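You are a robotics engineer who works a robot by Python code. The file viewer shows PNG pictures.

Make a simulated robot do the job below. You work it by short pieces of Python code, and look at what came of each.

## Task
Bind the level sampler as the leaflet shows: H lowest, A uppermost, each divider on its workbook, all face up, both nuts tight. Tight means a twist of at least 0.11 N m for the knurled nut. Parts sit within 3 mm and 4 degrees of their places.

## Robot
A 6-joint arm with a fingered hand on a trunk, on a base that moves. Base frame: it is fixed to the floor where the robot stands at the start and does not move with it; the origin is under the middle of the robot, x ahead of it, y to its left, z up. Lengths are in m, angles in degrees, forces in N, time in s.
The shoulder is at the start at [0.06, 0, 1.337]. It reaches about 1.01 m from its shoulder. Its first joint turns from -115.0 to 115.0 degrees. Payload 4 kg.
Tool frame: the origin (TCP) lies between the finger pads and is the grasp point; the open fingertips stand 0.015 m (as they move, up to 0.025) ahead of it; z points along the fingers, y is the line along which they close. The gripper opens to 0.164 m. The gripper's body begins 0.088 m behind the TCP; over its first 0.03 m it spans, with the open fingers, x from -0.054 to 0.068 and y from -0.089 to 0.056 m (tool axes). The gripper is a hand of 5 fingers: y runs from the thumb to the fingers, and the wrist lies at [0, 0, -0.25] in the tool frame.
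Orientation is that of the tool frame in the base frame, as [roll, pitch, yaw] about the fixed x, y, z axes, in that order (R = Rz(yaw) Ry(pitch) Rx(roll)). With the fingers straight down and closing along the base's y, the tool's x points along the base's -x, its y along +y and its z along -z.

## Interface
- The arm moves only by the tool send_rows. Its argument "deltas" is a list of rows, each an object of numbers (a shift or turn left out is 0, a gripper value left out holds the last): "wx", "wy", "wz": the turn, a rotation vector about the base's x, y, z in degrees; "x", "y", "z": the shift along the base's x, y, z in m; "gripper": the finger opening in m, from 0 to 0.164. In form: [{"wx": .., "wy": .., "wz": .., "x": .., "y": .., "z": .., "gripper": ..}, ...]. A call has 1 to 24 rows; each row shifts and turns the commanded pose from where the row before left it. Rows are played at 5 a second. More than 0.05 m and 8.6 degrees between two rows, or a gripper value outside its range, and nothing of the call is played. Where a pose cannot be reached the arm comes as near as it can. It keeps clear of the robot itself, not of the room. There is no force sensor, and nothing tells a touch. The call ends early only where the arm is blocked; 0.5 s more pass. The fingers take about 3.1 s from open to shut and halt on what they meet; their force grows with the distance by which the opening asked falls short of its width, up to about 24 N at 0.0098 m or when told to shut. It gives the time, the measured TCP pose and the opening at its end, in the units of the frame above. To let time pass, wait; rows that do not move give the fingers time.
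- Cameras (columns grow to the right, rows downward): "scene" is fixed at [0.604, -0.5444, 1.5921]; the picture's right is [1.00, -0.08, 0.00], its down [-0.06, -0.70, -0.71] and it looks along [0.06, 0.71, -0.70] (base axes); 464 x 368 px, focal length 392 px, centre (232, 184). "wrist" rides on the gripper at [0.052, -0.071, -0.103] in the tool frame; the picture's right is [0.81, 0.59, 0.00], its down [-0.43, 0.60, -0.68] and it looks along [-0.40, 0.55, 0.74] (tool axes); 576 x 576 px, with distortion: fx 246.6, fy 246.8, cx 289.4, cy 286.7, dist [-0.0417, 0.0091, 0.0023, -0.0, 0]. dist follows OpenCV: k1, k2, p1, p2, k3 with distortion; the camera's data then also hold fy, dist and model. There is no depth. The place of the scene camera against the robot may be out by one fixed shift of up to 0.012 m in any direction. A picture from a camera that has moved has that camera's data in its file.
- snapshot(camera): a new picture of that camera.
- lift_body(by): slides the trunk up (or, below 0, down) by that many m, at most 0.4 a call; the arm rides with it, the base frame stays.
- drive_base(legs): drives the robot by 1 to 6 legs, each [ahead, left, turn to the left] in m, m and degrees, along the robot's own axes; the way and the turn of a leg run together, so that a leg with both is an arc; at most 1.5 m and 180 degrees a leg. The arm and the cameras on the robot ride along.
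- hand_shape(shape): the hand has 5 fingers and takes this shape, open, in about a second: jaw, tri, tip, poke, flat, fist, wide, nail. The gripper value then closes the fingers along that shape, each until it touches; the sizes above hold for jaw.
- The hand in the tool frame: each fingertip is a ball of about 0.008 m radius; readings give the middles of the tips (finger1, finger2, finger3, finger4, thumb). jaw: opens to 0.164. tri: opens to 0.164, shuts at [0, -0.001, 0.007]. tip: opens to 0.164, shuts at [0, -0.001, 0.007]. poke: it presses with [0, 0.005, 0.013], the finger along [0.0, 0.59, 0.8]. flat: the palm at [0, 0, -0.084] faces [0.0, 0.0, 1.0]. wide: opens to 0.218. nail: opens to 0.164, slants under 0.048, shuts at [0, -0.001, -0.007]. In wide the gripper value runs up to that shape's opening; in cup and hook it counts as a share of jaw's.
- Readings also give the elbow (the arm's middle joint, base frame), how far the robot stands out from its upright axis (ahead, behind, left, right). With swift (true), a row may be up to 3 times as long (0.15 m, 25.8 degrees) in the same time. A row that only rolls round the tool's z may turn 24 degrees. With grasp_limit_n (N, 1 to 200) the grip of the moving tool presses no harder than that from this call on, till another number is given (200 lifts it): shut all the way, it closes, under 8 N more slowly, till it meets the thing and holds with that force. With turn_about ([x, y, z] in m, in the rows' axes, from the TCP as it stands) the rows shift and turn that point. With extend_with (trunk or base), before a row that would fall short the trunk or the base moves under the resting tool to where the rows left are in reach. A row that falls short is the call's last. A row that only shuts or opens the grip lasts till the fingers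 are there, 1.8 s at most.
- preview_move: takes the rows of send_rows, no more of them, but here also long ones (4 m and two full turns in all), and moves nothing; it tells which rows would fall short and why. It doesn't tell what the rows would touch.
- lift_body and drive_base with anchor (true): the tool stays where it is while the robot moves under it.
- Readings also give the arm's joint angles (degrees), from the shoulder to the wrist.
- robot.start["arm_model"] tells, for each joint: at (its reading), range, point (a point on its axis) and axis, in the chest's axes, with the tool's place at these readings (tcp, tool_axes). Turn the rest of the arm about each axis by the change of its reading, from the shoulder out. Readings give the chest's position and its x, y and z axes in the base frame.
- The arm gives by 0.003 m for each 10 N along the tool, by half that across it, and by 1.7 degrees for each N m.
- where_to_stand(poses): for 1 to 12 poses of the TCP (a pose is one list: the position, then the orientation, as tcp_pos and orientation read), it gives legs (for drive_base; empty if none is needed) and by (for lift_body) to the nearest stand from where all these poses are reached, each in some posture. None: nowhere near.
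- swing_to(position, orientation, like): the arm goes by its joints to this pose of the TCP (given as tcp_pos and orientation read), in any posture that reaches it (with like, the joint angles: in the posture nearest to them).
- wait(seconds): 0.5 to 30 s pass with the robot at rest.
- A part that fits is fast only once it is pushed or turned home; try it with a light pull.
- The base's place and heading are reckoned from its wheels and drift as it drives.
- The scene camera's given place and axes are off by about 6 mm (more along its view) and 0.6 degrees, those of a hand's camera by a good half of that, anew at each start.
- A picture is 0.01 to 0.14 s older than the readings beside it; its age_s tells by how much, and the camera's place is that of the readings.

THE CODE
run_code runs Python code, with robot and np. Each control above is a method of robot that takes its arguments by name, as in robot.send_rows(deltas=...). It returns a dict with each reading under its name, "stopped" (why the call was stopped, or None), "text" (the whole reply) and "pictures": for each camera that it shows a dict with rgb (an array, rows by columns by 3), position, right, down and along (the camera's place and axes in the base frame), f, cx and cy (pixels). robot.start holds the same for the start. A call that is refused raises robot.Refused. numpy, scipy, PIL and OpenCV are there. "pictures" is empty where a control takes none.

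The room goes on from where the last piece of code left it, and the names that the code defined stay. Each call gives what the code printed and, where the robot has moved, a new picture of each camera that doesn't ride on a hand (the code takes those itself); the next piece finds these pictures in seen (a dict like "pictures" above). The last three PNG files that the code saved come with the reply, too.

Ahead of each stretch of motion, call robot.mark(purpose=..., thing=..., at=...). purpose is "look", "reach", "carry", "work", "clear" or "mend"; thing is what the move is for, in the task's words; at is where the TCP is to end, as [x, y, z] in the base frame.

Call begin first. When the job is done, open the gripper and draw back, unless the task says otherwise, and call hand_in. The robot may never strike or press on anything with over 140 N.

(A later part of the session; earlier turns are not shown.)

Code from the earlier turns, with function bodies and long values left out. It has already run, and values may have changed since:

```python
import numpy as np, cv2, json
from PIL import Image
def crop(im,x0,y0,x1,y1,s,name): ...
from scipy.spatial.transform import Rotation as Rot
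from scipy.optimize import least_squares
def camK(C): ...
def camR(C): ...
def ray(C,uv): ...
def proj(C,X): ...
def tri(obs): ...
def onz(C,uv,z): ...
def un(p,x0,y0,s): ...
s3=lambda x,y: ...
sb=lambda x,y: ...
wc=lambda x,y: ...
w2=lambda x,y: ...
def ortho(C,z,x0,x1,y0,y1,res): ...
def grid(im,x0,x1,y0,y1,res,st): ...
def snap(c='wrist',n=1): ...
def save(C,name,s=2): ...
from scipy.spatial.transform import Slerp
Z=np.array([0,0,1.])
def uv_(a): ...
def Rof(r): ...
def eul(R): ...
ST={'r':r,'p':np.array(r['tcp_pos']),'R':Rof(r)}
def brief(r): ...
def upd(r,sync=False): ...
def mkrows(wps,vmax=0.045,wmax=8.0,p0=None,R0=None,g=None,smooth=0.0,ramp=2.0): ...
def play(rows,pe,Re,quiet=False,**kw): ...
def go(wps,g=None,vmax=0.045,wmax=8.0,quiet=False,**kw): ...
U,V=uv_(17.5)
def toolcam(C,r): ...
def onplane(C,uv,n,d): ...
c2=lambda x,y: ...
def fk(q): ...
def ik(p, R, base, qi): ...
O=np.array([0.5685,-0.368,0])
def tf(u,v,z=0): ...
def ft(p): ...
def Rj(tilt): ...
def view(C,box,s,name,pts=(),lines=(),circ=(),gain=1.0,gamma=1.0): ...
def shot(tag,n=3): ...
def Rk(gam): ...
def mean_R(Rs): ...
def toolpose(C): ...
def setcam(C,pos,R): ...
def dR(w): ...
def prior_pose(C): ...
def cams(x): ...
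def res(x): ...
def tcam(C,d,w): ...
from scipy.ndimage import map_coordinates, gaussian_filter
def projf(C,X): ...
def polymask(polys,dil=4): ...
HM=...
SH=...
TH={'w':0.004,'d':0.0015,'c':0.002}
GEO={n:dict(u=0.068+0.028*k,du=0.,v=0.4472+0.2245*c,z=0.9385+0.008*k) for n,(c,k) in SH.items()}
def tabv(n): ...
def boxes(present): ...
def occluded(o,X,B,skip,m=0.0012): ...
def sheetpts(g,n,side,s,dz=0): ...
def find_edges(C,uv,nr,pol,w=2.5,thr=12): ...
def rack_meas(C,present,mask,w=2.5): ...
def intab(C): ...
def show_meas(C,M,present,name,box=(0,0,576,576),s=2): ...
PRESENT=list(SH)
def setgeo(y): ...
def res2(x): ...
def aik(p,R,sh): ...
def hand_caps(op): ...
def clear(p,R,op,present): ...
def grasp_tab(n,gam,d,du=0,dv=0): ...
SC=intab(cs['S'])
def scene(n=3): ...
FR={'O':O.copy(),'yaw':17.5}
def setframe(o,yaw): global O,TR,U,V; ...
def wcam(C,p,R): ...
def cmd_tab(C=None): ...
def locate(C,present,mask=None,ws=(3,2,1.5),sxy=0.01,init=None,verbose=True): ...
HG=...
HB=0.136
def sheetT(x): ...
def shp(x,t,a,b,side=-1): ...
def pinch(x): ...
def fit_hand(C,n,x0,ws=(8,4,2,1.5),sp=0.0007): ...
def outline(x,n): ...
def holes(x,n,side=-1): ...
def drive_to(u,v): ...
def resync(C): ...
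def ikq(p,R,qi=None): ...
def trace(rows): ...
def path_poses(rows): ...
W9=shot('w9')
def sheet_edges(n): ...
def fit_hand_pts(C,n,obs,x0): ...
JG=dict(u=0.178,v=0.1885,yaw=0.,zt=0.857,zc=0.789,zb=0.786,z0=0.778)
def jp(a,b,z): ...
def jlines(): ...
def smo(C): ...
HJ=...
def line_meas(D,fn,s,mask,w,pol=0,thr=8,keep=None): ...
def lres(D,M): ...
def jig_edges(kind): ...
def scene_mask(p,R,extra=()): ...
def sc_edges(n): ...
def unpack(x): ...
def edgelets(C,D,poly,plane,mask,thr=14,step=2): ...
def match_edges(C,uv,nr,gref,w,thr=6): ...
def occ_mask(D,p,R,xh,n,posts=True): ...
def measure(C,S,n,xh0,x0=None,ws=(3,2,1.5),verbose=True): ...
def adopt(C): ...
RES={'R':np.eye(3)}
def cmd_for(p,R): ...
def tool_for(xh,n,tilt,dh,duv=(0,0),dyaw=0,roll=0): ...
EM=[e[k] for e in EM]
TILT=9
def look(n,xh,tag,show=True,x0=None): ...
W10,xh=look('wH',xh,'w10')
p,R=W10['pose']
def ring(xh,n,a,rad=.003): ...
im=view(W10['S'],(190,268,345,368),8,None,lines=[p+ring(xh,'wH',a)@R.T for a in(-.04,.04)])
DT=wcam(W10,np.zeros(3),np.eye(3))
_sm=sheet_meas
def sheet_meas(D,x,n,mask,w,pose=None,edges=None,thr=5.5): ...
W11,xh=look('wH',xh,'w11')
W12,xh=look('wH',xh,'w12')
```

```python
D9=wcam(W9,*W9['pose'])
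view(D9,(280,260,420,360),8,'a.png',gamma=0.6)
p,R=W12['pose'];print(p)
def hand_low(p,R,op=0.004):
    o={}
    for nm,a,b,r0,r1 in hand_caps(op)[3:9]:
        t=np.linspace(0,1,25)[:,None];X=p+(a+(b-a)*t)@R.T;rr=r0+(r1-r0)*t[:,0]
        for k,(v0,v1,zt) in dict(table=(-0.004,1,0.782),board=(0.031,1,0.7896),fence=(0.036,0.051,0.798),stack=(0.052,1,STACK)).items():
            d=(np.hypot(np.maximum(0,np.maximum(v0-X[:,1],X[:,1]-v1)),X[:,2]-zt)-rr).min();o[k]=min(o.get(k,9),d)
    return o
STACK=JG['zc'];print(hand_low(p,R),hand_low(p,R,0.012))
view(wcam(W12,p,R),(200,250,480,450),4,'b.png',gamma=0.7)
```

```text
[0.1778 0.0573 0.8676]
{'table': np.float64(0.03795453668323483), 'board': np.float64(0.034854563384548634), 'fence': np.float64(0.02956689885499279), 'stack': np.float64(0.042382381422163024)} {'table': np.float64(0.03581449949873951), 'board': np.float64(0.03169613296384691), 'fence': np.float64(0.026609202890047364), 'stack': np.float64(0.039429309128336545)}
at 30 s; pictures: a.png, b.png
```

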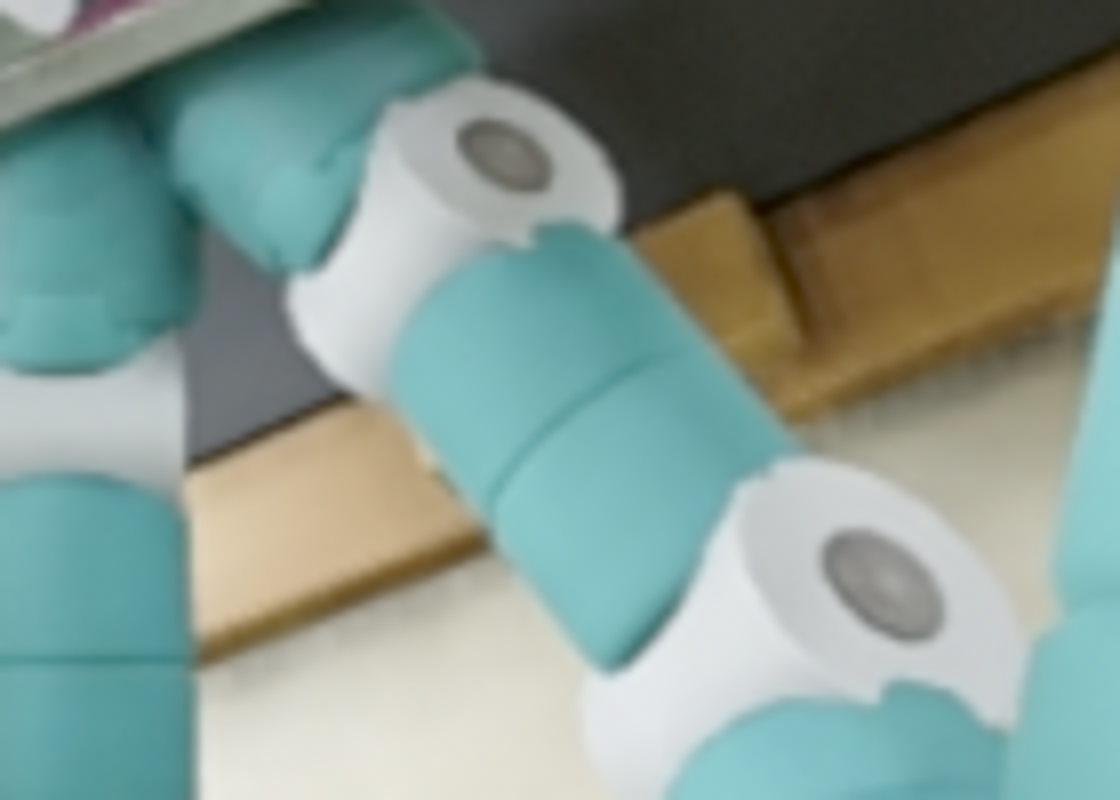

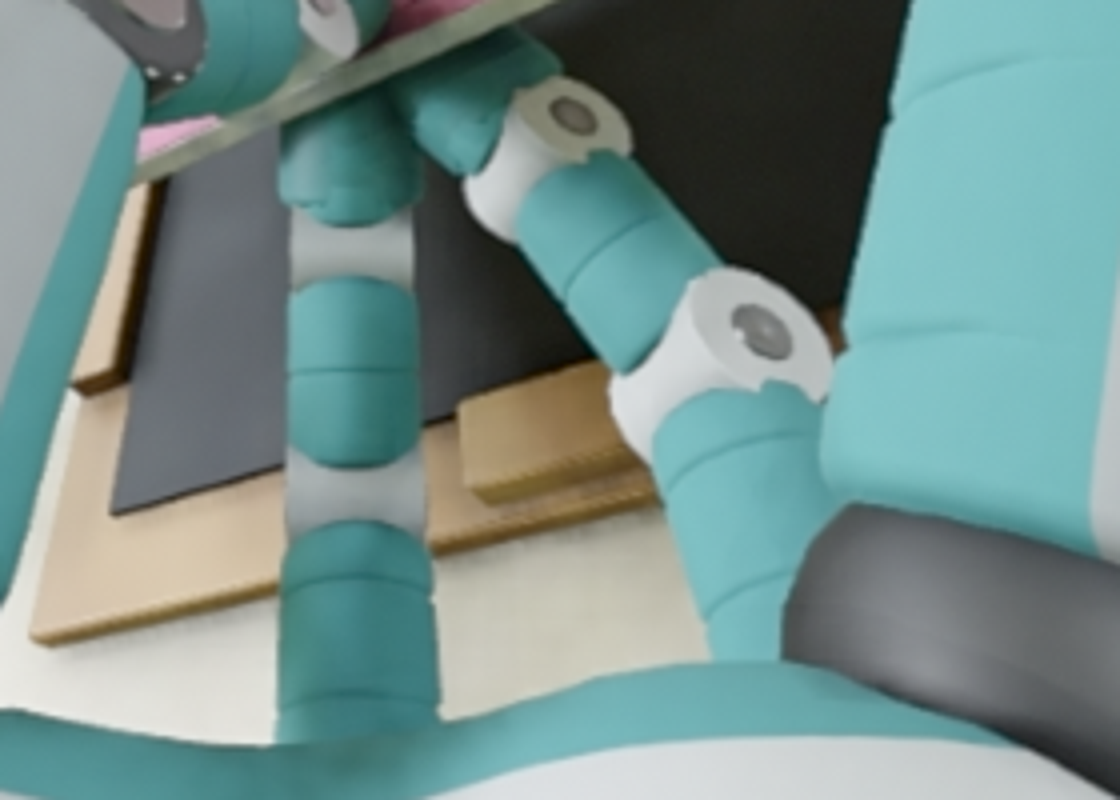

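```python
def release_plan(p,R,stack,op=0.013,pitch=18,back=0.03,cl=0.004):
    c=min(hand_low(p,R,op).values());d1=min(c-cl,0.05)
    p1=p-Z*max(d1,0)
    lb=np.array([0,0.809*(op/2+.008),.007]);B=p1+R@lb;cur=-np.degrees(np.arcsin(R[2,2]));wps=[]
    for f in(1/3,2/3,1):
        R2=dR([-np.radians((pitch-cur)*f),0,0])@R;p2=B-R2@lb
        for it in range(3): p2=p2-Z*(min(hand_low(p2,R2,op).values())-cl)
        wps.append((p2,R2))
    return (p1,R),wps,(p2+[0,-back,0.002],R2)
adopt(W12);p,R=W12['pose']
a,b,c=release_plan(p,R,STACK)
print(a[0],[w[0] for w in b],c[0],hand_low(*b[-1],0.013))
r=go([cmd_for(*a)],vmax=0.006)
W13,xh=look('wH',xh,'w13',show=False)
```

```text
[0.1778 0.0573 0.8454] [array([0.1778, 0.0585, 0.8384]), array([0.1778, 0.0597, 0.8352]), array([0.1778, 0.061 , 0.8322])] [0.1778 0.031  0.8342] {'table': np.float64(0.014004424644037183), 'board': np.float64(0.011060722777982668), 'fence': np.float64(0.00400015378782686), 'stack': np.float64(0.013472623791885333)}
t 31.9 stop None tcp [0.7294, -0.271, 0.8426] [-91.4, -5.7, 18.5] open 0.0046 q [-40.9, 107.7, 0.0, 45.3, 109.7, 78.8, 19.5] base [0.3392, -0.8699, 0.0] trunk [-0.865, 0.125]
  err mm [-1.4  0.8  0.8] deg [ 0.06 -0.12  0.02]
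w13 cam in tool (reading) [ 0.0528 -0.0698 -0.1045] (cmd) [ 0.0517 -0.0708 -0.1034]
fit {'hand': (160, 0.25), 'sc': (172, 0.23), 'em': (214, 0.13)} tool [0.1 0.6 0.9] [ 0.09 -0.28  0.03]
  in hand [-0.7 -2.9 -4.3] [-6.6  0.4  5.1] tilt 7.9 roll 0.8 holes-post tips mm [[0.18, 0.26, -28.79], [0.17, 0.53, -27.63]]
at 32 s; pictures: scene
```

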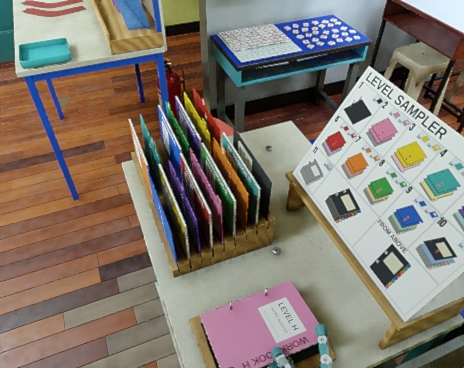

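```python
robot.mark(purpose='clear',thing='workbook H',at=cmd_for(*c)[0].tolist())
r=upd(robot.send_rows(deltas=[{'gripper':0.013}]));brief(r)
C=snap();save(C,'b.png',1.5)
r=go([cmd_for(*w) for w in b]+[cmd_for(*c)],vmax=0.008,wmax=5)
W14=shot('w14');save(W14,'a.png');S14=scene();crop(S14['rgb'],185,268,357,368,6,'c.png');print(r['fingertips'])
```

```text
t 33.3 stop None tcp [0.7301, -0.2707, 0.8425] [-91.4, -5.6, 18.5] open 0.0131 q [-40.8, 107.8, 0.0, 45.1, 109.7, 78.8, 19.5] base [0.3392, -0.8699, 0.0] trunk [-0.865, 0.125]
t 35.8 stop None tcp [0.7393, -0.2955, 0.8306] [-107.8, -5.2, 20.1] open 0.0127 q [-39.4, 94.7, 0.0, 63.1, 102.7, 65.7, 17.2] base [0.3392, -0.8699, 0.0] trunk [-0.865, 0.125]
  err mm [0.5 1.4 0. ] deg [0.36 0.01 0.  ]
w14 cam in tool (reading) [ 0.0516 -0.0707 -0.1047] (cmd) [ 0.0523 -0.0704 -0.1041]
[[0.1068, -0.0347, -0.0061], [0.0073, 0.0113, 0.0065], [-0.0079, 0.011, 0.0057], [-0.1077, -0.0351, -0.0066], [-0.0001, -0.0134, 0.007]]
at 36 s; pictures: scene, b.png, a.png, c.png
```

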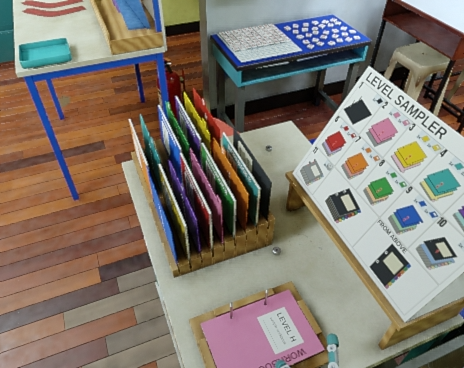

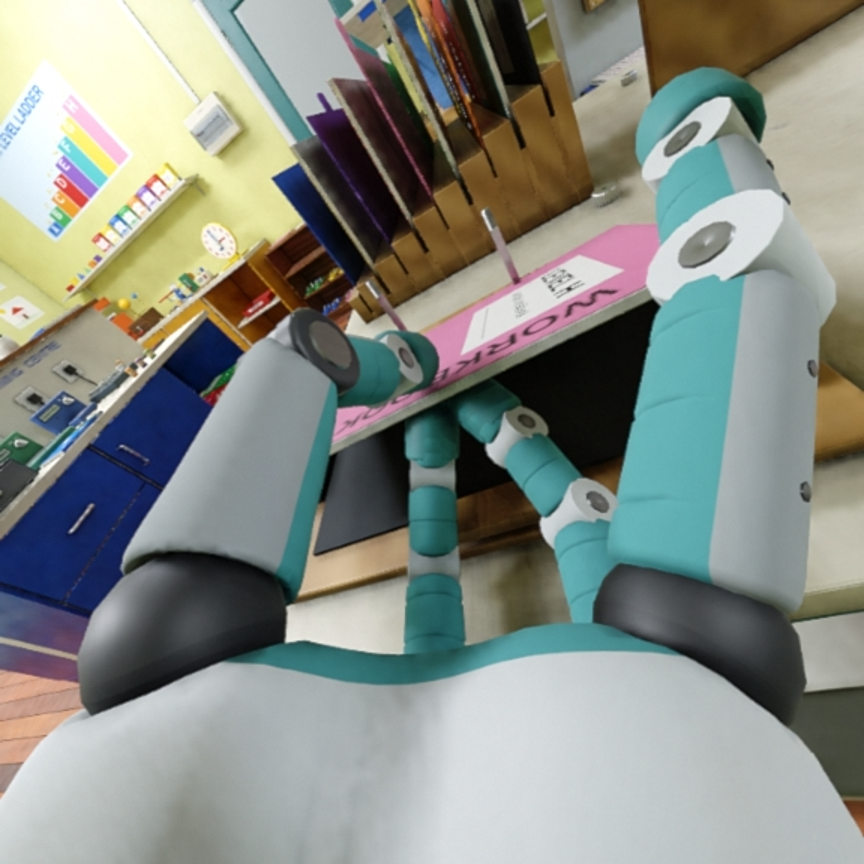

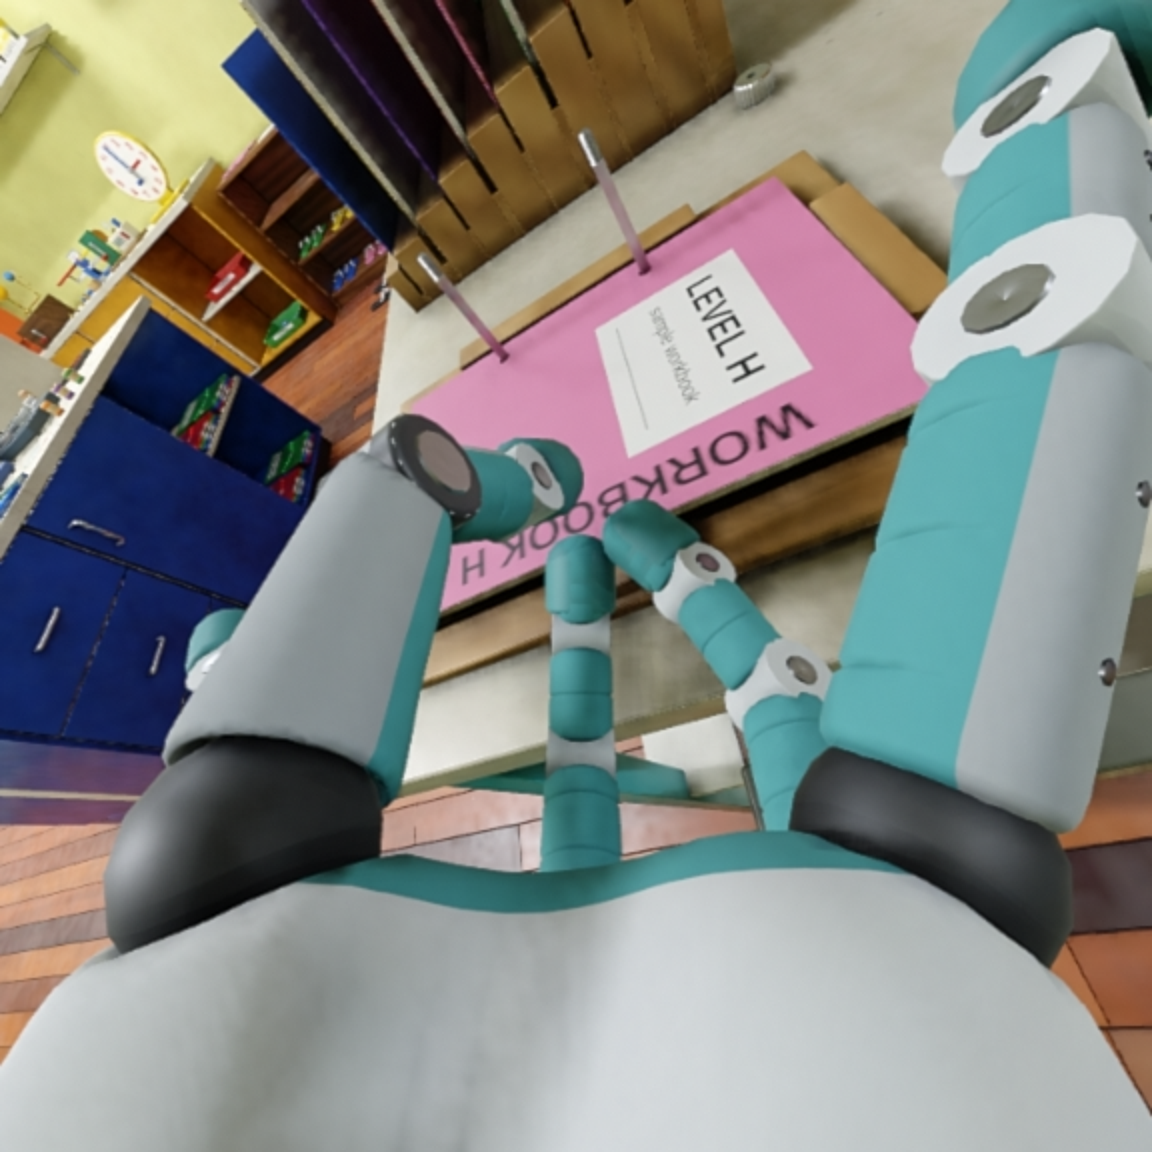

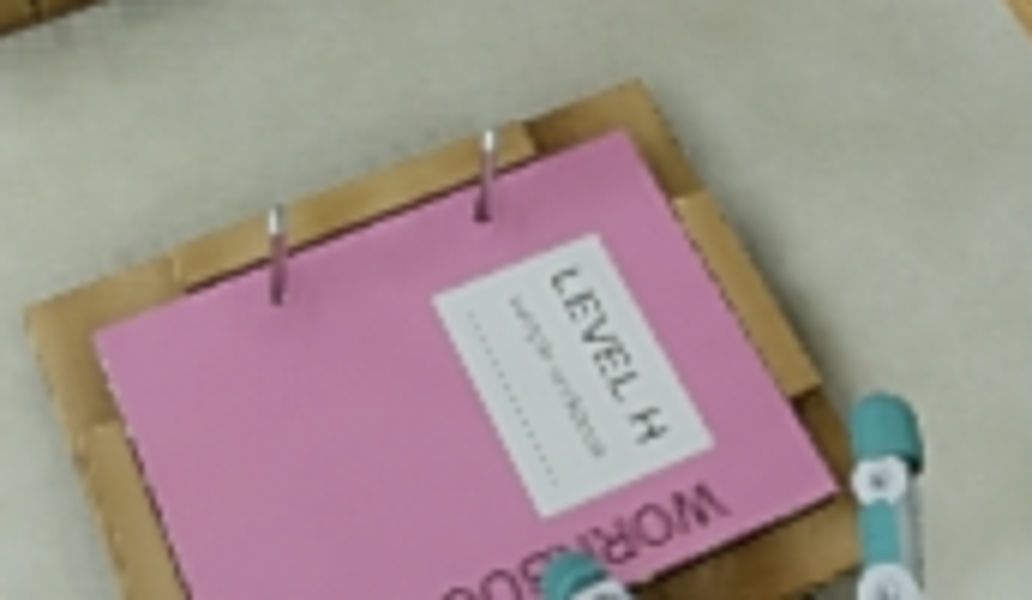

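```python
COL=dict(H=(215,130,175),G=(200,175,20),F=(40,150,145),E=(100,50,160),D=(180,30,35),C=(210,115,25),B=(45,135,50),A=(35,85,190),v=(45,48,52))
NAME=lambda n:{'w':'workbook ','d':'divider '}[n[0]]+n[1] if n!='cv' else 'front cover'
def chroma(c): c=np.asarray(c,float)+8;return c/c.sum(-1,keepdims=True)
def coarse_rack(C,present):
    smo(C);p0,R0=cmd_tab(C);D=wcam(C,p0,R0);B=boxes(present);X=[];K=[];Sg=[];ch=chroma(C['sm']);lum=C['sm'].mean(2)
    for n in present:
        g=GEO[n];s=np.arange(-.1,.101,.01);s0=np.array([-.103,-.099,.099,.103]*2);s1=np.array([-.107,-.111,.107,.111]*2);dz=np.repeat([-.004,-.01],4)
        for Xn,sg in((sheetpts(g,n,-1,s,-.002),1),(sheetpts(g,n,1,s,.002),-1),(sheetpts(g,n,-1,s0,dz),2),(sheetpts(g,n,-1,s1,dz),-2)):
            Xn=Xn[~occluded(D['position'],Xn,B,n)];X.append(Xn);K+=[COL[n[1]]]*len(Xn);Sg+=[sg]*len(Xn)
    X=np.concatenate(X);Kc=chroma(K);Sg=np.array(Sg);dark=np.array(K).max(1)<60;best=[]
    for du in np.arange(-.03,.0301,.0015):
        for dv in np.arange(-.04,.0401,.003):
            q=np.round(projf(D,X-[du,dv,0])).astype(int);ok=(q.min(1)>=0)&(q.max(1)<576);q=np.clip(q,0,575);ok&=~HM[q[:,1],q[:,0]]
            m=np.exp(-(np.linalg.norm(ch[q[:,1],q[:,0]]-Kc,axis=1)/.07)**2);m=np.where(dark,m*(lum[q[:,1],q[:,0]]<100),m)
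            best.append(((m*Sg)[ok].sum(),du,dv))
    return max(best)
def refit_sheets(C,present,mask=HM):
    """lean of each sheet from this picture, the hand's pose taken as known"""
    D=wcam(C,*C['pose']);out={}
    for w in(5,2):
        M=rack_meas(D,present,mask,w)
        for n in present:
            Mn=[m for m in M if m[0]==n and not m[3].any()]
            if sum(len(m[2]) for m in Mn)<8: continue
            def f(x):
                g=dict(GEO[n]);g['u']+=x[0];return np.concatenate([((projf(D,sheetpts(g,n,sd,s,dz))-uv)*nr).sum(1) for _,sd,s,dz,uv,nr in Mn])
            d=least_squares(f,[0.],loss='cauchy',f_scale=.5,x_scale=.001).x[0]
            if abs(GEO[n]['u']+d-0.0686-0.028*SH[n][1])<0.0042: GEO[n]['u']+=d;out[n]=out.get(n,0)+d
    print('lean changes mm',{n:round(d*1e3,1) for n,d in out.items() if abs(d)>.0004})
def stand_for(n,L=0.715):
    g=GEO[n]
    for vs in np.arange(-0.3,0.6,0.005):
        a=[aik(tf(g['u'],g['v'],g['z']+h),Rk(4),tf(-0.318,vs,1.337)) for h in(0,0.19)]
        if all(x and x[0]<74 and x[2]<L for x in a): return vs+0.018
def base_tab(): return ft(np.r_[ST['r']['robot x, y, heading'][:2],0])
def checked(wps,g=None,vmax=0.045,wmax=8.0,quiet=False,**kw):
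    rows,pe,Re=mkrows(wps,vmax,wmax,g=g)
    if len(rows)<=24:
        t=robot.preview_move(deltas=rows)['text'];assert t.startswith('every row'),t
    else:
        q=trace(rows);assert np.abs(q[:,4]).max()<81 and q[:,2].min()>10,q
    r=play(rows,pe,Re,quiet,**kw);assert not r['stopped'];return r
def to_rack(n,gam,dv=0,hov=0.055):
    g=GEO[n];setframe(np.r_[O[:2],0],FR['yaw']);RES['R']=np.eye(3)
    vb=stand_for(n);b=base_tab();tgt=tf(g['u']-0.008,g['v']+dv,g['z']+hov)
    robot.mark(purpose='reach',thing=NAME(n),at=tf(g['u'],g['v']+dv,g['z']).tolist())
    pe=tgt-(-0.375-b[0])*U-(vb-b[1])*V
    Rm=Slerp([0,1],Rot.from_matrix([ST['R'],Rk(gam)]))(0.2).as_matrix()
    checked([(ST['p']+Z*0.06,Rm),(pe,Rk(gam))],g=0.012 if abs(ST['r']['opening']-.012)>.0025 else None,quiet=True)
    drive_to(-0.375,vb)
    C=shot('rack '+n);resync(C);return C
def see_rack(C,n):
    sc,du,dv=coarse_rack(C,PRESENT);print('coarse',round(sc,1),round(du,4),round(dv,4))
    x=locate(C,PRESENT,init=[du,dv,0,0,0,0],ws=(5,3,2,1.5),sxy=0.05);refit_sheets(C,PRESENT)
    D=wcam(C,*C['pose']);L=[sheetpts(GEO[m],m,1,np.array([-.105,-.105,.105,.105]),np.array([-.02,0,0,-.02])) for m in PRESENT]
    view(D,(60,0,520,440),2,'a.png',lines=L);adopt(C);print(n,{k:round(float(v),4) for k,v in GEO[n].items()},'base',base_tab())
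def top_check(C,S,n,z):
    """pose of the sheet that lies on top, from the wrist and the scene picture"""
    smo(C);smo(S);p0,R0=cmd_tab(C);x=np.r_[0,0,0,-Rot.from_matrix(RES['R']).as_rotvec()];x0=x.copy()
    for w in(4,2,1.5):
        p,R=p0+x[:3],dR(x[3:])@R0;D=wcam(C,p,R);uv=projf(D,EM[0]);tg=projf(D,EM[1])-uv;tg/=np.linalg.norm(tg,axis=1)[:,None];nr=np.stack([-tg[:,1],tg[:,0]],1)
        ii=np.clip(np.round(uv).astype(int),0,575);off,ok=match_edges(C,uv,nr,EM[2],w);ok&=~(HM|HJ)[ii[:,1],ii[:,0]]&(uv.min(1)>4);ue=(uv+off[:,None]*nr)[ok]
        x=least_squares(lambda x:np.r_[((projf(wcam(C,p0+x[:3],dR(x[3:])@R0),EM[0][ok])-ue)*nr[ok]).sum(1)/.8,(x-x0)/[.001,.001,.001,.004,.004,.004]],x,loss='cauchy',x_scale=.01).x
    p,R=p0+x[:3],dR(x[3:])@R0;D=wcam(C,p,R);C['pose']=(p,R);t=TH[n[0]]
    R0s=np.array([[1,0,0],[0,0,-1],[0,1,0.]]).T;y=np.zeros(6);ps=lambda y:(jp(y[0],y[1]-HB,z-t/2+y[2])[0],dR(y[3:]+[0,0,JG['yaw']])@R0s);z6=np.zeros(6)
    for w in(4,2,1.5):
        Mw=sheet_meas(D,z6,n,HM|HJ,w,pose=ps(y));Ms=sheet_meas(S,z6,n,scene_mask(p,R),1.5,pose=ps(y),edges=sc_edges(n))
        def f(y):
            q,Q=ps(y);return np.concatenate([((projf(K,q+shp(z6,t,a,b,sd)@Q.T)-uv)*nr).sum(1)/.6 for K,M in((D,Mw),(S,Ms)) for nm,a,b,sd,uv,nr in M])
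        so=least_squares(f,y,loss='cauchy',x_scale=.01);y=so.x
    q,Q=ps(y);c=q+outline(z6,n)[:4]@Q.T
    print('top',n,'corner z',np.round(c[:,2],4),'expected',round(z,4),'holes off mm',np.round((q+holes(z6,n)@Q.T-jp([-.04,.04],0,0))[:,:2]*1e3,1).tolist(),'med',round(np.median(np.abs(so.fun)),2))
    return c[:,2].mean()
zs=top_check(W14,S14,'wH',STACK+0.004);STACK+=0.004
for gam in(0,4,8): print(gam,clear(*grasp_tab('dH',gam,0.009),0.010,PRESENT))
C=to_rack('dH',4);see_rack(C,'dH')
```

```text
top wH corner z [0.804  0.804  0.7986 0.7985] expected 0.7964 holes off mm [[-1.0, -2.0], [-1.0, -1.9]] med 0.18
0 {'th-wD': 0.3, 'th-dH': 3.1, 'f2-dH': 3.0, 'f2-wB': -2.8, 'f3-dH': 3.0, 'f3-wB': -2.8}
4 {'th-wD': -0.8, 'th-dH': 3.0, 'f2-dH': 2.9, 'f2-wB': -0.7, 'f3-dH': 2.9, 'f3-wB': -0.7}
8 {'th-wD': -2.0, 'th-dH': 2.9, 'f2-dH': 2.9, 'f2-wB': 1.2, 'f3-dH': 2.9, 'f3-wB': 1.2}
leg [-0.102  0.326  0.   ]
t 43.1 stop None tcp [0.602, 0.1043, 1.0228] [176.1, 0.1, 108.1] open 0.013 q [-64.9, 63.0, 0.0, 60.0, -3.6, 54.4, 49.1] base [0.2326, -0.534, 0.0] trunk [-0.865, 0.125]
  err mm [ 1.5 -2.3 -0.3] base in table [-0.3764 -0.0415  0.    ]
rack dH cam in tool (reading) [ 0.0518 -0.0703 -0.1032] (cmd) [ 0.0487 -0.0698 -0.103 ]
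code40:14: RuntimeWarning: invalid value encountered in cast
  q=np.round(projf(D,X-[du,dv,0])).astype(int);ok=(q.min(1)>=0)&(q.max(1)<576);q=np.clip(q,0,575);ok&=~HM[q[:,1],q[:,0]]
coarse 58.0 0.003 -0.001
locate mm [ 2.5 -3.2  0.1] deg [-0.06  0.1   0.33] n 426 med px 0.16
{'dA': 0.0, 'wG': -0.2, 'dE': -0.0, 'wD': -0.1, 'dH': 0.4, 'wB': 0.1, 'dC': 0.4, 'wF': -0.5, 'cv': 0.2, 'dB': 0.4}
lean changes mm {'wF': np.float64(0.6)}
code9:12: RuntimeWarning: invalid value encountered in cast
  cv2.polylines(im,[np.round(f(Q)*8).astype(np.int32)],False,(255,0,255),1,cv2.LINE_AA,3)
dH {'u': 0.1776, 'du': 0.0001, 'v': 0.4469, 'z': 0.9681} base [-0.3711 -0.0479  0.0001]
at 43 s; pictures: scene, a.png
```

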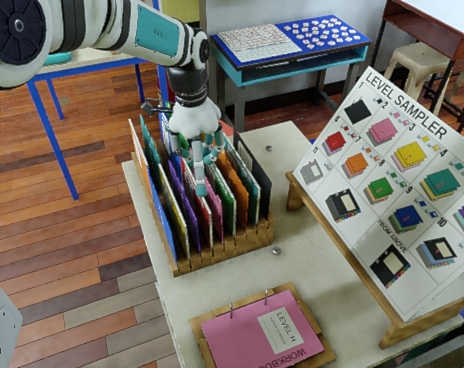

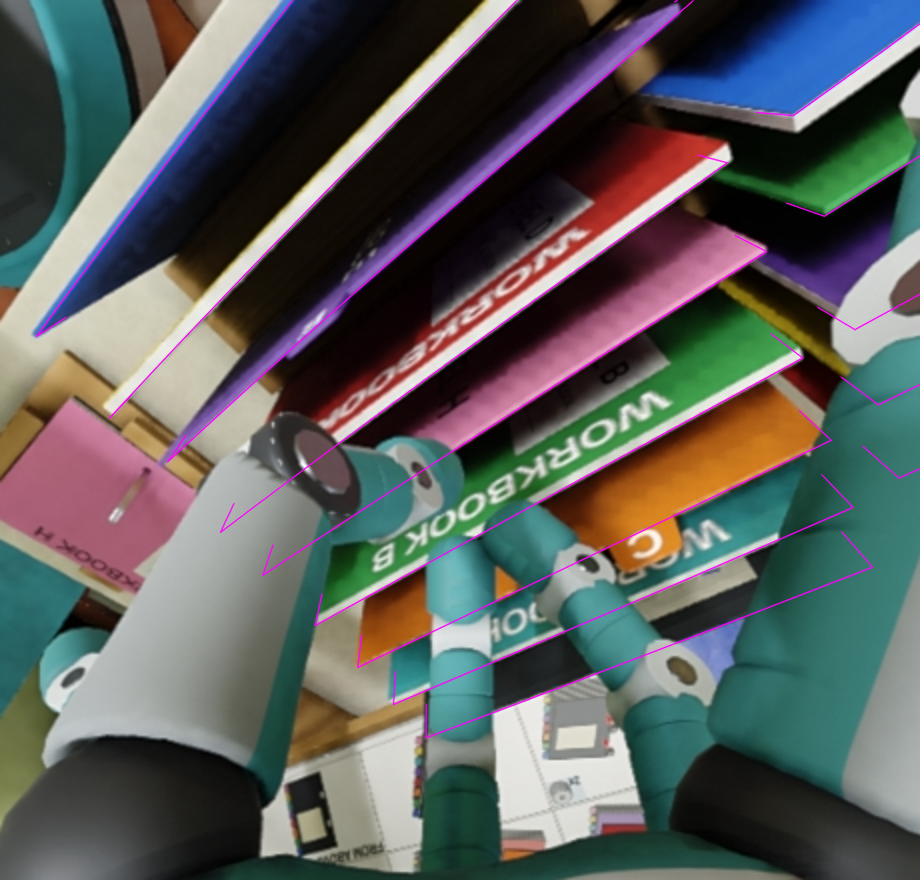

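```python
CR=C
p,R=W14['pose'];D=wcam(W14,p,R)
view(D,(200,170,480,380),4.5,'a.png',gamma=0.6,lines=[jp([-.105,.105],[-.136,-.136],z) for z in(0.7924,0.7964)])
view(wcam(CR,*CR['pose']),(50,160,180,310),7,'b.png',gamma=0.7)
S=scene(5);view(S,(185,268,357,368),7,'c.png',gamma=.7,lines=[jp([-.105,.105,.105,-.105,-.105],[.012,.012,-.136,-.136,.012],0.7964)])
```

```text
at 43 s; pictures: a.png, b.png, c.png
```

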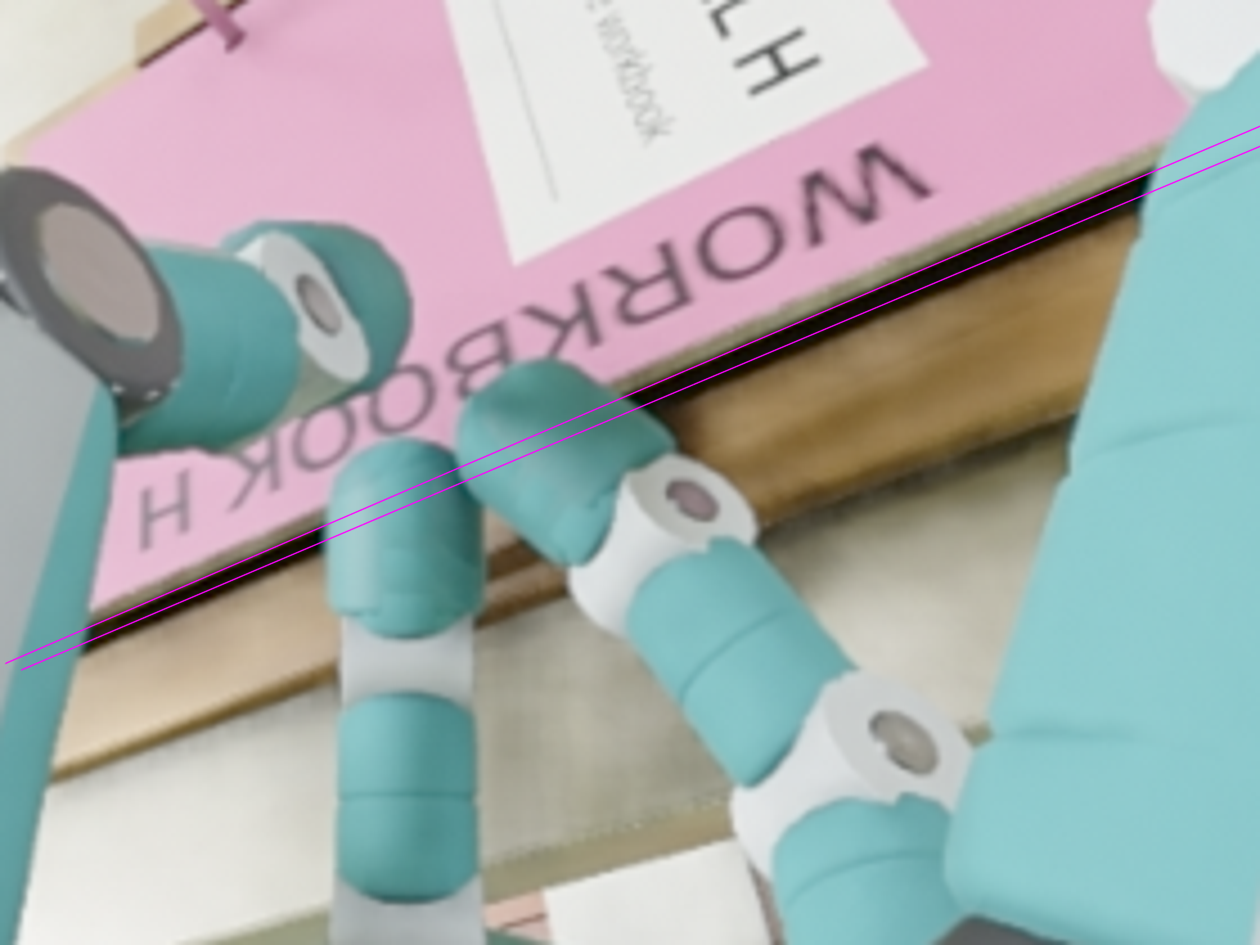

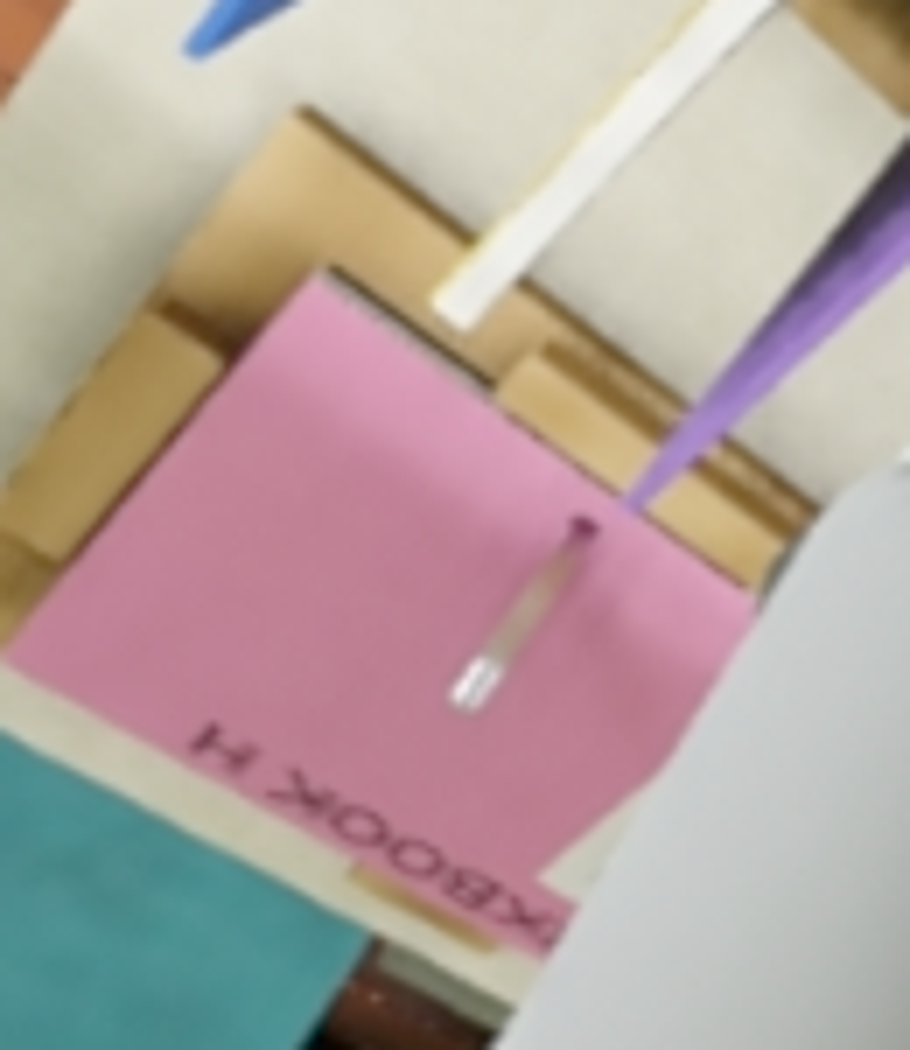

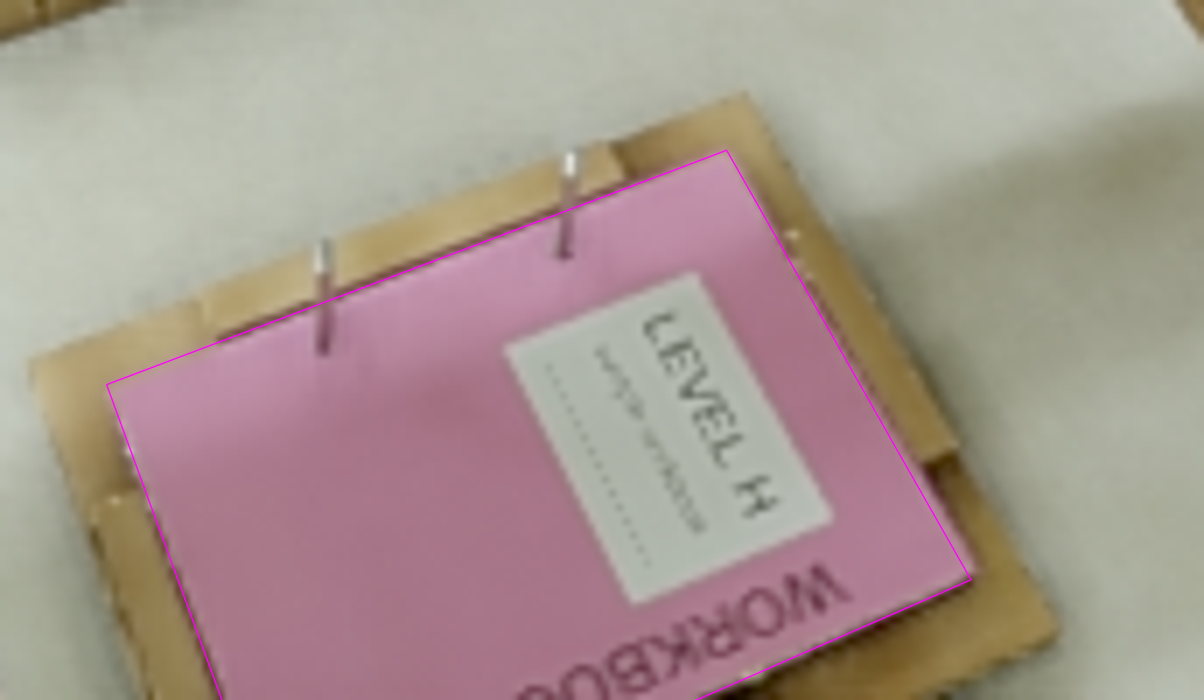

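```python
import warnings;warnings.filterwarnings('ignore')
def grab(n,gam,d,op=None,dv=0,du=0):
    pg,Rg=grasp_tab(n,gam,d,du,dv);print('clearance',clear(pg,Rg,op or ST['r']['opening'],PRESENT))
    pc,Rc=cmd_for(pg,Rg)
    checked([(pc+Z*(d+0.016),Rc),(pc,Rc,0.35)],g=op,vmax=0.025,quiet=True)
    r=upd(robot.send_rows(deltas=[{'gripper':0.0}]));print('grip',r['opening'],r['fingertips'])
    robot.mark(purpose='carry',thing=NAME(n),at=tf(0.177,0.057,0.845).tolist())
    p=ST['p'].copy();r=checked([(p+Z*0.035,None,0.35),(p+Z*0.185,None)],vmax=0.04,quiet=True);PRESENT.remove(n)
    C=shot('lift '+n);x0=np.array([-dv,0,0.007-d-0.002,np.radians(gam),0,0])
    xh=hand_fit(C,n,x0,rx=np.arange(-6,14,1.),rz=np.arange(-6,6.1,1.5));return C,xh
def hand_fit(C,n,x0,rx,rz,show=None):
    smo(C);D=wcam(C,np.zeros(3),np.eye(3));ch=chroma(C['sm']);lum=C['sm'].mean(2);t=TH[n[0]]
    a=np.arange(-.1,.101,.005);b=np.arange(.01,.145,.01);af=a if n[0]!='d' else a[(a<tabv(n)[0]-.005)|(a>tabv(n)[1]+.005)]
    A_=np.r_[a,a,0*b+.102,0*b+.108,af,af];B_=np.r_[0*a+.143,0*a+.154,b,b,0*af+.002,0*af-(.002 if n[0]=='w' else .004)];Sg=np.r_[0*a+1,0*a-1,0*b+1,0*b-1,0*af+1,0*af-1]
    q=np.clip(np.round(projf(D,shp(x0,t,[.03,.05,.07,0.09,-.005],[.022,.022,.022,.03,.03]))).astype(int),0,575)
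    m=np.exp(-(np.linalg.norm(ch-chroma(COL[n[1]]),axis=2)/.07)**2)
    if n=='cv': m=m*(lum<95)
    m=gaussian_filter(m,1.0);best=(-1e9,None);pv=np.array([0,-.0003,.006]);o0,R0=sheetT(x0);loc=R0.T@(o0-pv);loc[1]=0
    for r1 in rx:
        for r3 in rz:
            for dry in(-2,0,2):
                for dz in(-.003,0,.003):
                    w=np.array([np.radians(r1),x0[4]+np.radians(dry),np.radians(r3)]);x=np.r_[pv+dR(w)@(loc+[0,0,dz]),w]
                    q=np.clip(np.round(projf(D,shp(x,t,A_,B_))).astype(int),0,575);s=(m[q[:,1],q[:,0]]*Sg)[~HG[q[:,1],q[:,0]]].sum()-.3*abs(dry)
                    if s>best[0]: best=(s,x)
    xh=fit_hand(C,n,best[1],ws=(4,3,2,1.5),sp=.001)
    if show: view(D,(180,50,480,320),3,show,lines=[outline(xh,n)],pts=[holes(xh,n)])
    return xh
def to_jig(n,xh,tool_tilt,vb=-0.385):
    drive_to(-0.375,vb);C=shot('stand '+n);resync(C)
    setframe(np.r_[O[:2],-0.0041],FR['yaw']);RES['R']=np.eye(3)
    tgt=(tf(0.177-xh[0],0.012,0.886),Rj(tool_tilt));rows,pe,Re=mkrows([tgt],wmax=7.5);dm=9;s=np.linspace(0,1,15)[:,None]
    for p,R in path_poses(rows):
        L=outline(xh,n);L=p+np.concatenate([L[i]+(L[i+1]-L[i])*s for i in range(4)])@R.T
        dm=min(dm,np.hypot(np.maximum(0,0.186-L[:,1]),np.maximum(0,L[:,2]-0.859)).min(),(L[:,2]-STACK).min(),0.33-L[:,1].max())
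    print('least room on the way',round(dm,3));assert dm>0.022
    checked([tgt],wmax=7.5)
    C=shot('pre '+n);S=scene();C['S']=S
    xh=hand_fit(C,n,xh,rx=np.arange(-15,12,1.),rz=np.arange(-12,12.1,1.5))
    x0=coarse_jig(C,n,xh);p,R,xh=measure(C,S,n,xh,x0);show_jig(C,n);adopt(C);return C,xh
def coarse_jig(C,n,xh):
    p0,R0=cmd_tab(C);D=wcam(C,p0,R0);om=occ_mask(D,p0,R0,xh,n,False)
    im=255*(gaussian_filter(C['rgb'],(1,1,0))/255)**1.5;gy,gx=np.gradient(im,axis=(0,1))
    uv=projf(D,EM[0]);tg=projf(D,EM[1])-uv;tg/=np.linalg.norm(tg,axis=1)[:,None];nr=np.stack([-tg[:,1],tg[:,0]],1);best=[]
    for yw in np.radians(np.arange(-1.5,1.51,.5)):
        for du in np.arange(-.024,.0241,.0015):
            for dv in np.arange(-.03,.0301,.003):
                q=np.clip(np.round(projf(wcam(C,p0+[du,dv,0],dR([0,0,yw])@R0),EM[0])).astype(int),0,575);i,j=q[:,1],q[:,0]
                G=((gx[i,j]*nr[:,:1]+gy[i,j]*nr[:,1:])*EM[2]).sum(1);best.append((np.clip(G,-12,12)[~om[i,j]].sum(),du,dv,yw))
    s,du,dv,yw=max(best);print('coarse jig',round(s),round(du,4),round(dv,4),np.degrees(yw));return np.array([du,dv,0,0,0,yw])
def show_jig(C,n):
    p,R=C['pose'];xh=C['xs']
    a=view(wcam(C,p,R),(215,110,445,310),3.2,None,lines=[p+outline(xh,n)@R.T],pts=[p+holes(xh,n)@R.T,jp([-.04,.04],0,JG['zt'])])
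    b=view(C['S'],(185,268,357,368),4.28,None,pts=[p+holes(xh,n)@R.T,p+outline(xh,n)@R.T])
    wd=min(a.shape[1],b.shape[1]);Image.fromarray(np.vstack([a[:,:wd],b[:,:wd]])).save('a.png')
C,xh=grab('dH',4,0.009,op=0.009)
view(wcam(C,np.zeros(3),np.eye(3)),(150,30,520,340),3,'a.png',lines=[outline(xh,'dH')],pts=[holes(xh,'dH')])
```

```text
clearance {'th-wD': -0.7, 'th-dH': 2.5, 'f2-dH': 2.5, 'f2-wB': -0.2, 'f3-dH': 2.5, 'f3-wB': -0.2}
grip 0.0001 [[0.0959, -0.0311, 0.0006], [0.0068, 0.0073, 0.0081], [-0.006, 0.0077, 0.0069], [-0.0996, -0.0316, 0.0003], [-0.0004, -0.0042, 0.0047]]
lift dH cam in tool (reading) [ 0.05   -0.0704 -0.1021] (cmd) [ 0.0527 -0.0706 -0.1033]
in hand mm [ 2.3  1.8 -8.3] deg [7.67 0.77 0.1 ] pinch -0.2 {'fore': 35, 'spine': 69, 'top': 2} med 0.07
at 49 s; pictures: scene, a.png
```

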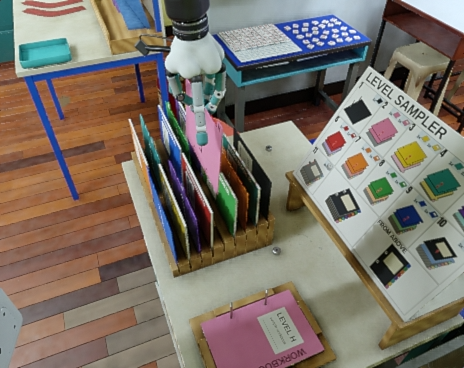

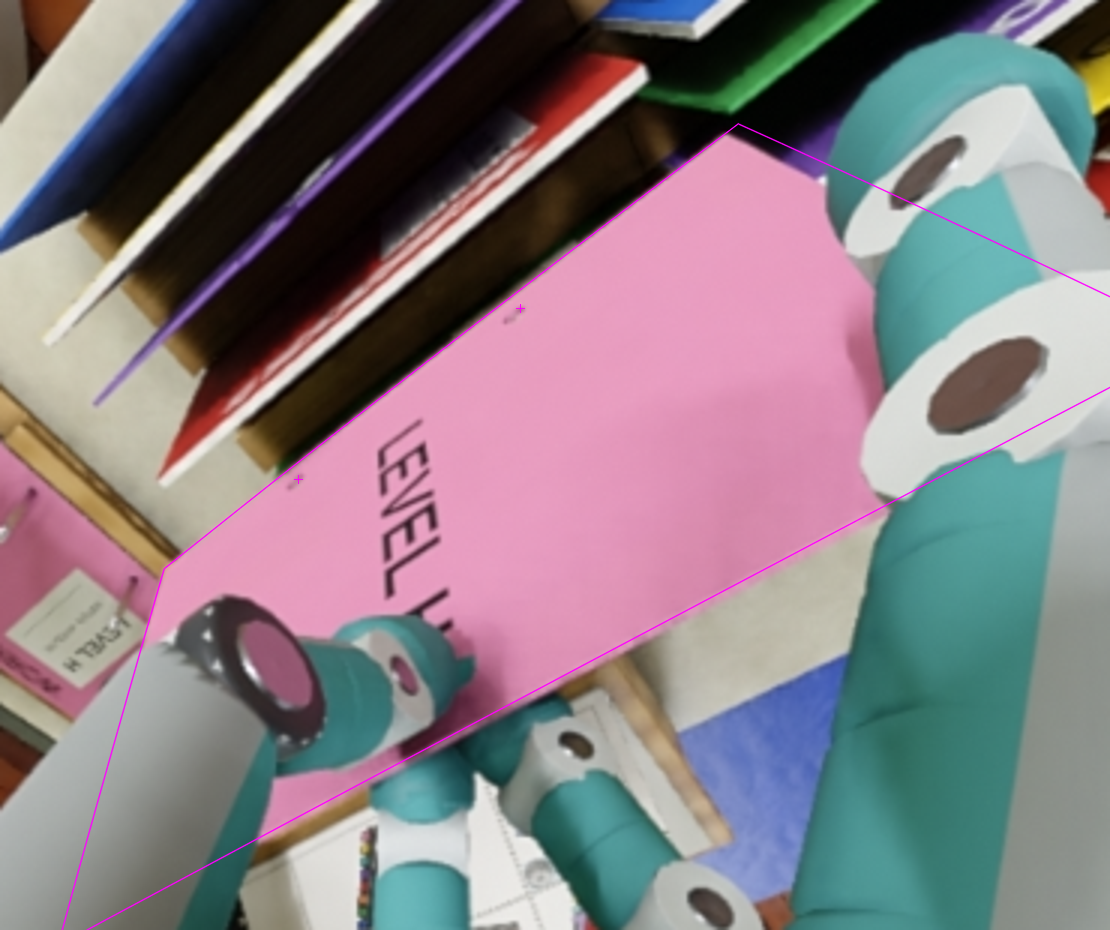

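```python
def hole_meas(D,uv0,rad=5,mask=None):
    out=[];im=np.asarray(D['rgb'],float)
    for i,q in enumerate(uv0):
        c=np.round(q).astype(int)
        if mask is not None and mask[c[1],c[0]]: continue
        out.append((i,q))
    return out
def find_holes(D,xh,n,pose=None,rad=.007):
    """holes as blobs in the picture laid flat on the sheet"""
    p,R=(np.zeros(3),np.eye(3)) if pose is None else pose;out=[];t=TH[n[0]]
    for a0 in(-.04,.04):
        aa,bb=np.meshgrid(np.arange(-rad-.002,rad+.0021,.0004),np.arange(-.011,.0071,.0005));q=projf(D,p+shp(xh,t,a0+aa.ravel(),HB+bb.ravel())@R.T)
        if D['rgb'].shape[0]==576 and HG[int(q[:,1].mean()),int(q[:,0].mean())]: continue
        P_=np.stack([map_coordinates(D['rgb'][...,c],[q[:,1],q[:,0]],order=1).reshape(aa.shape) for c in range(3)],-1)
        d=np.linalg.norm(P_-np.median(P_,axis=1,keepdims=True),axis=2);ds=gaussian_filter(d,(3,3));i,j=np.unravel_index(np.argmax(ds),d.shape)
        if ds[i,j]<6 or j<5 or j>d.shape[1]-6: continue
        m=np.abs(aa-aa[i,j])<.0048;wg=np.clip(d/(.6*d[m].max())-.35,0,.65)*m
        ac=(wg*aa).sum()/wg.sum();bc=(wg*bb).sum()/wg.sum();out.append((a0,ac,bc,projf(D,p+shp(xh,t,a0+ac,HB+bc)@R.T)[0]))
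    return out
def hole_res(D,xh,n,H,sg=.25):
    e=[]
    for a0,ac,bc,uv in H:
        q=projf(D,shp(xh,TH[n[0]],[a0,a0+.001],HB));tg=q[1]-q[0];tg/=np.linalg.norm(tg);e+=[(q[0]-uv)@tg/sg,np.cross(tg,q[0]-uv)/(2*sg)]
    return np.array(e)
def fit_hand(C,n,x0,ws=(8,4,2,1.5),sp=0.0007):
    smo(C);D=wcam(C,np.zeros(3),np.eye(3));x=np.array(x0,float);t=TH[n[0]]
    for w in ws:
        M=sheet_meas(D,x,n,HG,w);H=find_holes(D,x,n) if n[0]!='w' else []
        def f(x): return np.concatenate([((projf(D,shp(x,t,a,b,sd))-uv)*nr).sum(1)/0.6 for nm,a,b,sd,uv,nr in M]+[hole_res(D,x,n,H),[pinch(x)/sp],(x-x0)/[.005,.01,.005,.2,.05,.05]])
        so=least_squares(f,x,loss='cauchy',f_scale=1.5 if w<3 else 4,x_scale=0.01);x=so.x
    print('in hand mm',np.round(x[:3]*1e3,1),'deg',np.round(np.degrees(x[3:]),2),'pinch',round(pinch(x)*1e3,1),{m[0]:len(m[1]) for m in M},'med',round(np.median(np.abs(so.fun))*.6,2),'holes off',[(round(h[1]*1e3,1),round(h[2]*1e3,1)) for h in find_holes(D,x,n)])
    C['xs']=x;C['SM']=M;return x
xh=fit_hand(C,'dH',np.r_[0,xh[1:]],ws=(5,3,2,1.5),sp=.001)
view(wcam(C,np.zeros(3),np.eye(3)),(150,30,520,340),3,'b.png',lines=[outline(xh,'dH')],pts=[holes(xh,'dH')])
C,xh=to_jig('dH',xh,8)
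```

```text
in hand mm [ 0.2  4.2 -5. ] deg [8.37 0.67 0.12] pinch -2.9 {'fore': 36, 'spine': 69, 'top': 13} med 0.06 holes off [(np.float64(0.1), np.float64(-0.1)), (np.float64(0.1), np.float64(-0.7))]
leg [ 0.097 -0.323  0.   ]
t 51.6 stop None tcp [0.7097, -0.2263, 1.1511] [176.2, 0.3, 107.5] open 0.0001 q [-64.3, 52.8, 0.0, 59.2, -3.3, 65.5, 48.2] base [0.3313, -0.8595, 0.3] trunk [-0.865, 0.125]
  err mm [ 4.6 -4.7  0.1] base in table [-0.3737 -0.388   0.0001]
stand dH cam in tool (reading) [ 0.05   -0.07   -0.1035] (cmd) [ 0.0449 -0.0664 -0.1034]
least room on the way 0.04
t 55.6 stop None tcp [0.7385, -0.3132, 0.8812] [-97.8, 0.2, 17.8] open 0.0001 q [-36.3, 91.8, 0.0, 69.0, 105.3, 76.7, 18.7] base [0.3313, -0.8595, 0.3] trunk [-0.865, 0.125]
  err mm [ 0.7  0.5 -0.7] deg [0.13 0.25 0.48]
pre dH cam in tool (reading) [ 0.0525 -0.0709 -0.1038] (cmd) [ 0.0544 -0.0697 -0.1032]
in hand mm [ 0.9  4.5 -4.6] deg [ 9.86 -0.12  0.19] pinch -2.9 {'fore': 33, 'spine': 68, 'top': 14, 'bot': 3} med 0.12 holes off [(np.float64(-0.0), np.float64(0.0)), (np.float64(-0.4), np.float64(-0.4))]
coarse jig 3587 -0.0015 -0.0 0.0
fit {'hand': (121, 0.24), 'sc': (112, 0.28), 'em': (289, 0.11)} tool [-3.3  0.7 -1.2] [ 0.45  0.34 -0.19]
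  in hand [ 0.3  4.3 -4.9] [9.8 0.1 0.1] tilt -2.2 roll -0.5 holes-post tips mm [[-2.32, -44.66, 28.1], [-2.32, -44.89, 27.47]]
at 56 s; pictures: scene, b.png, a.png
```

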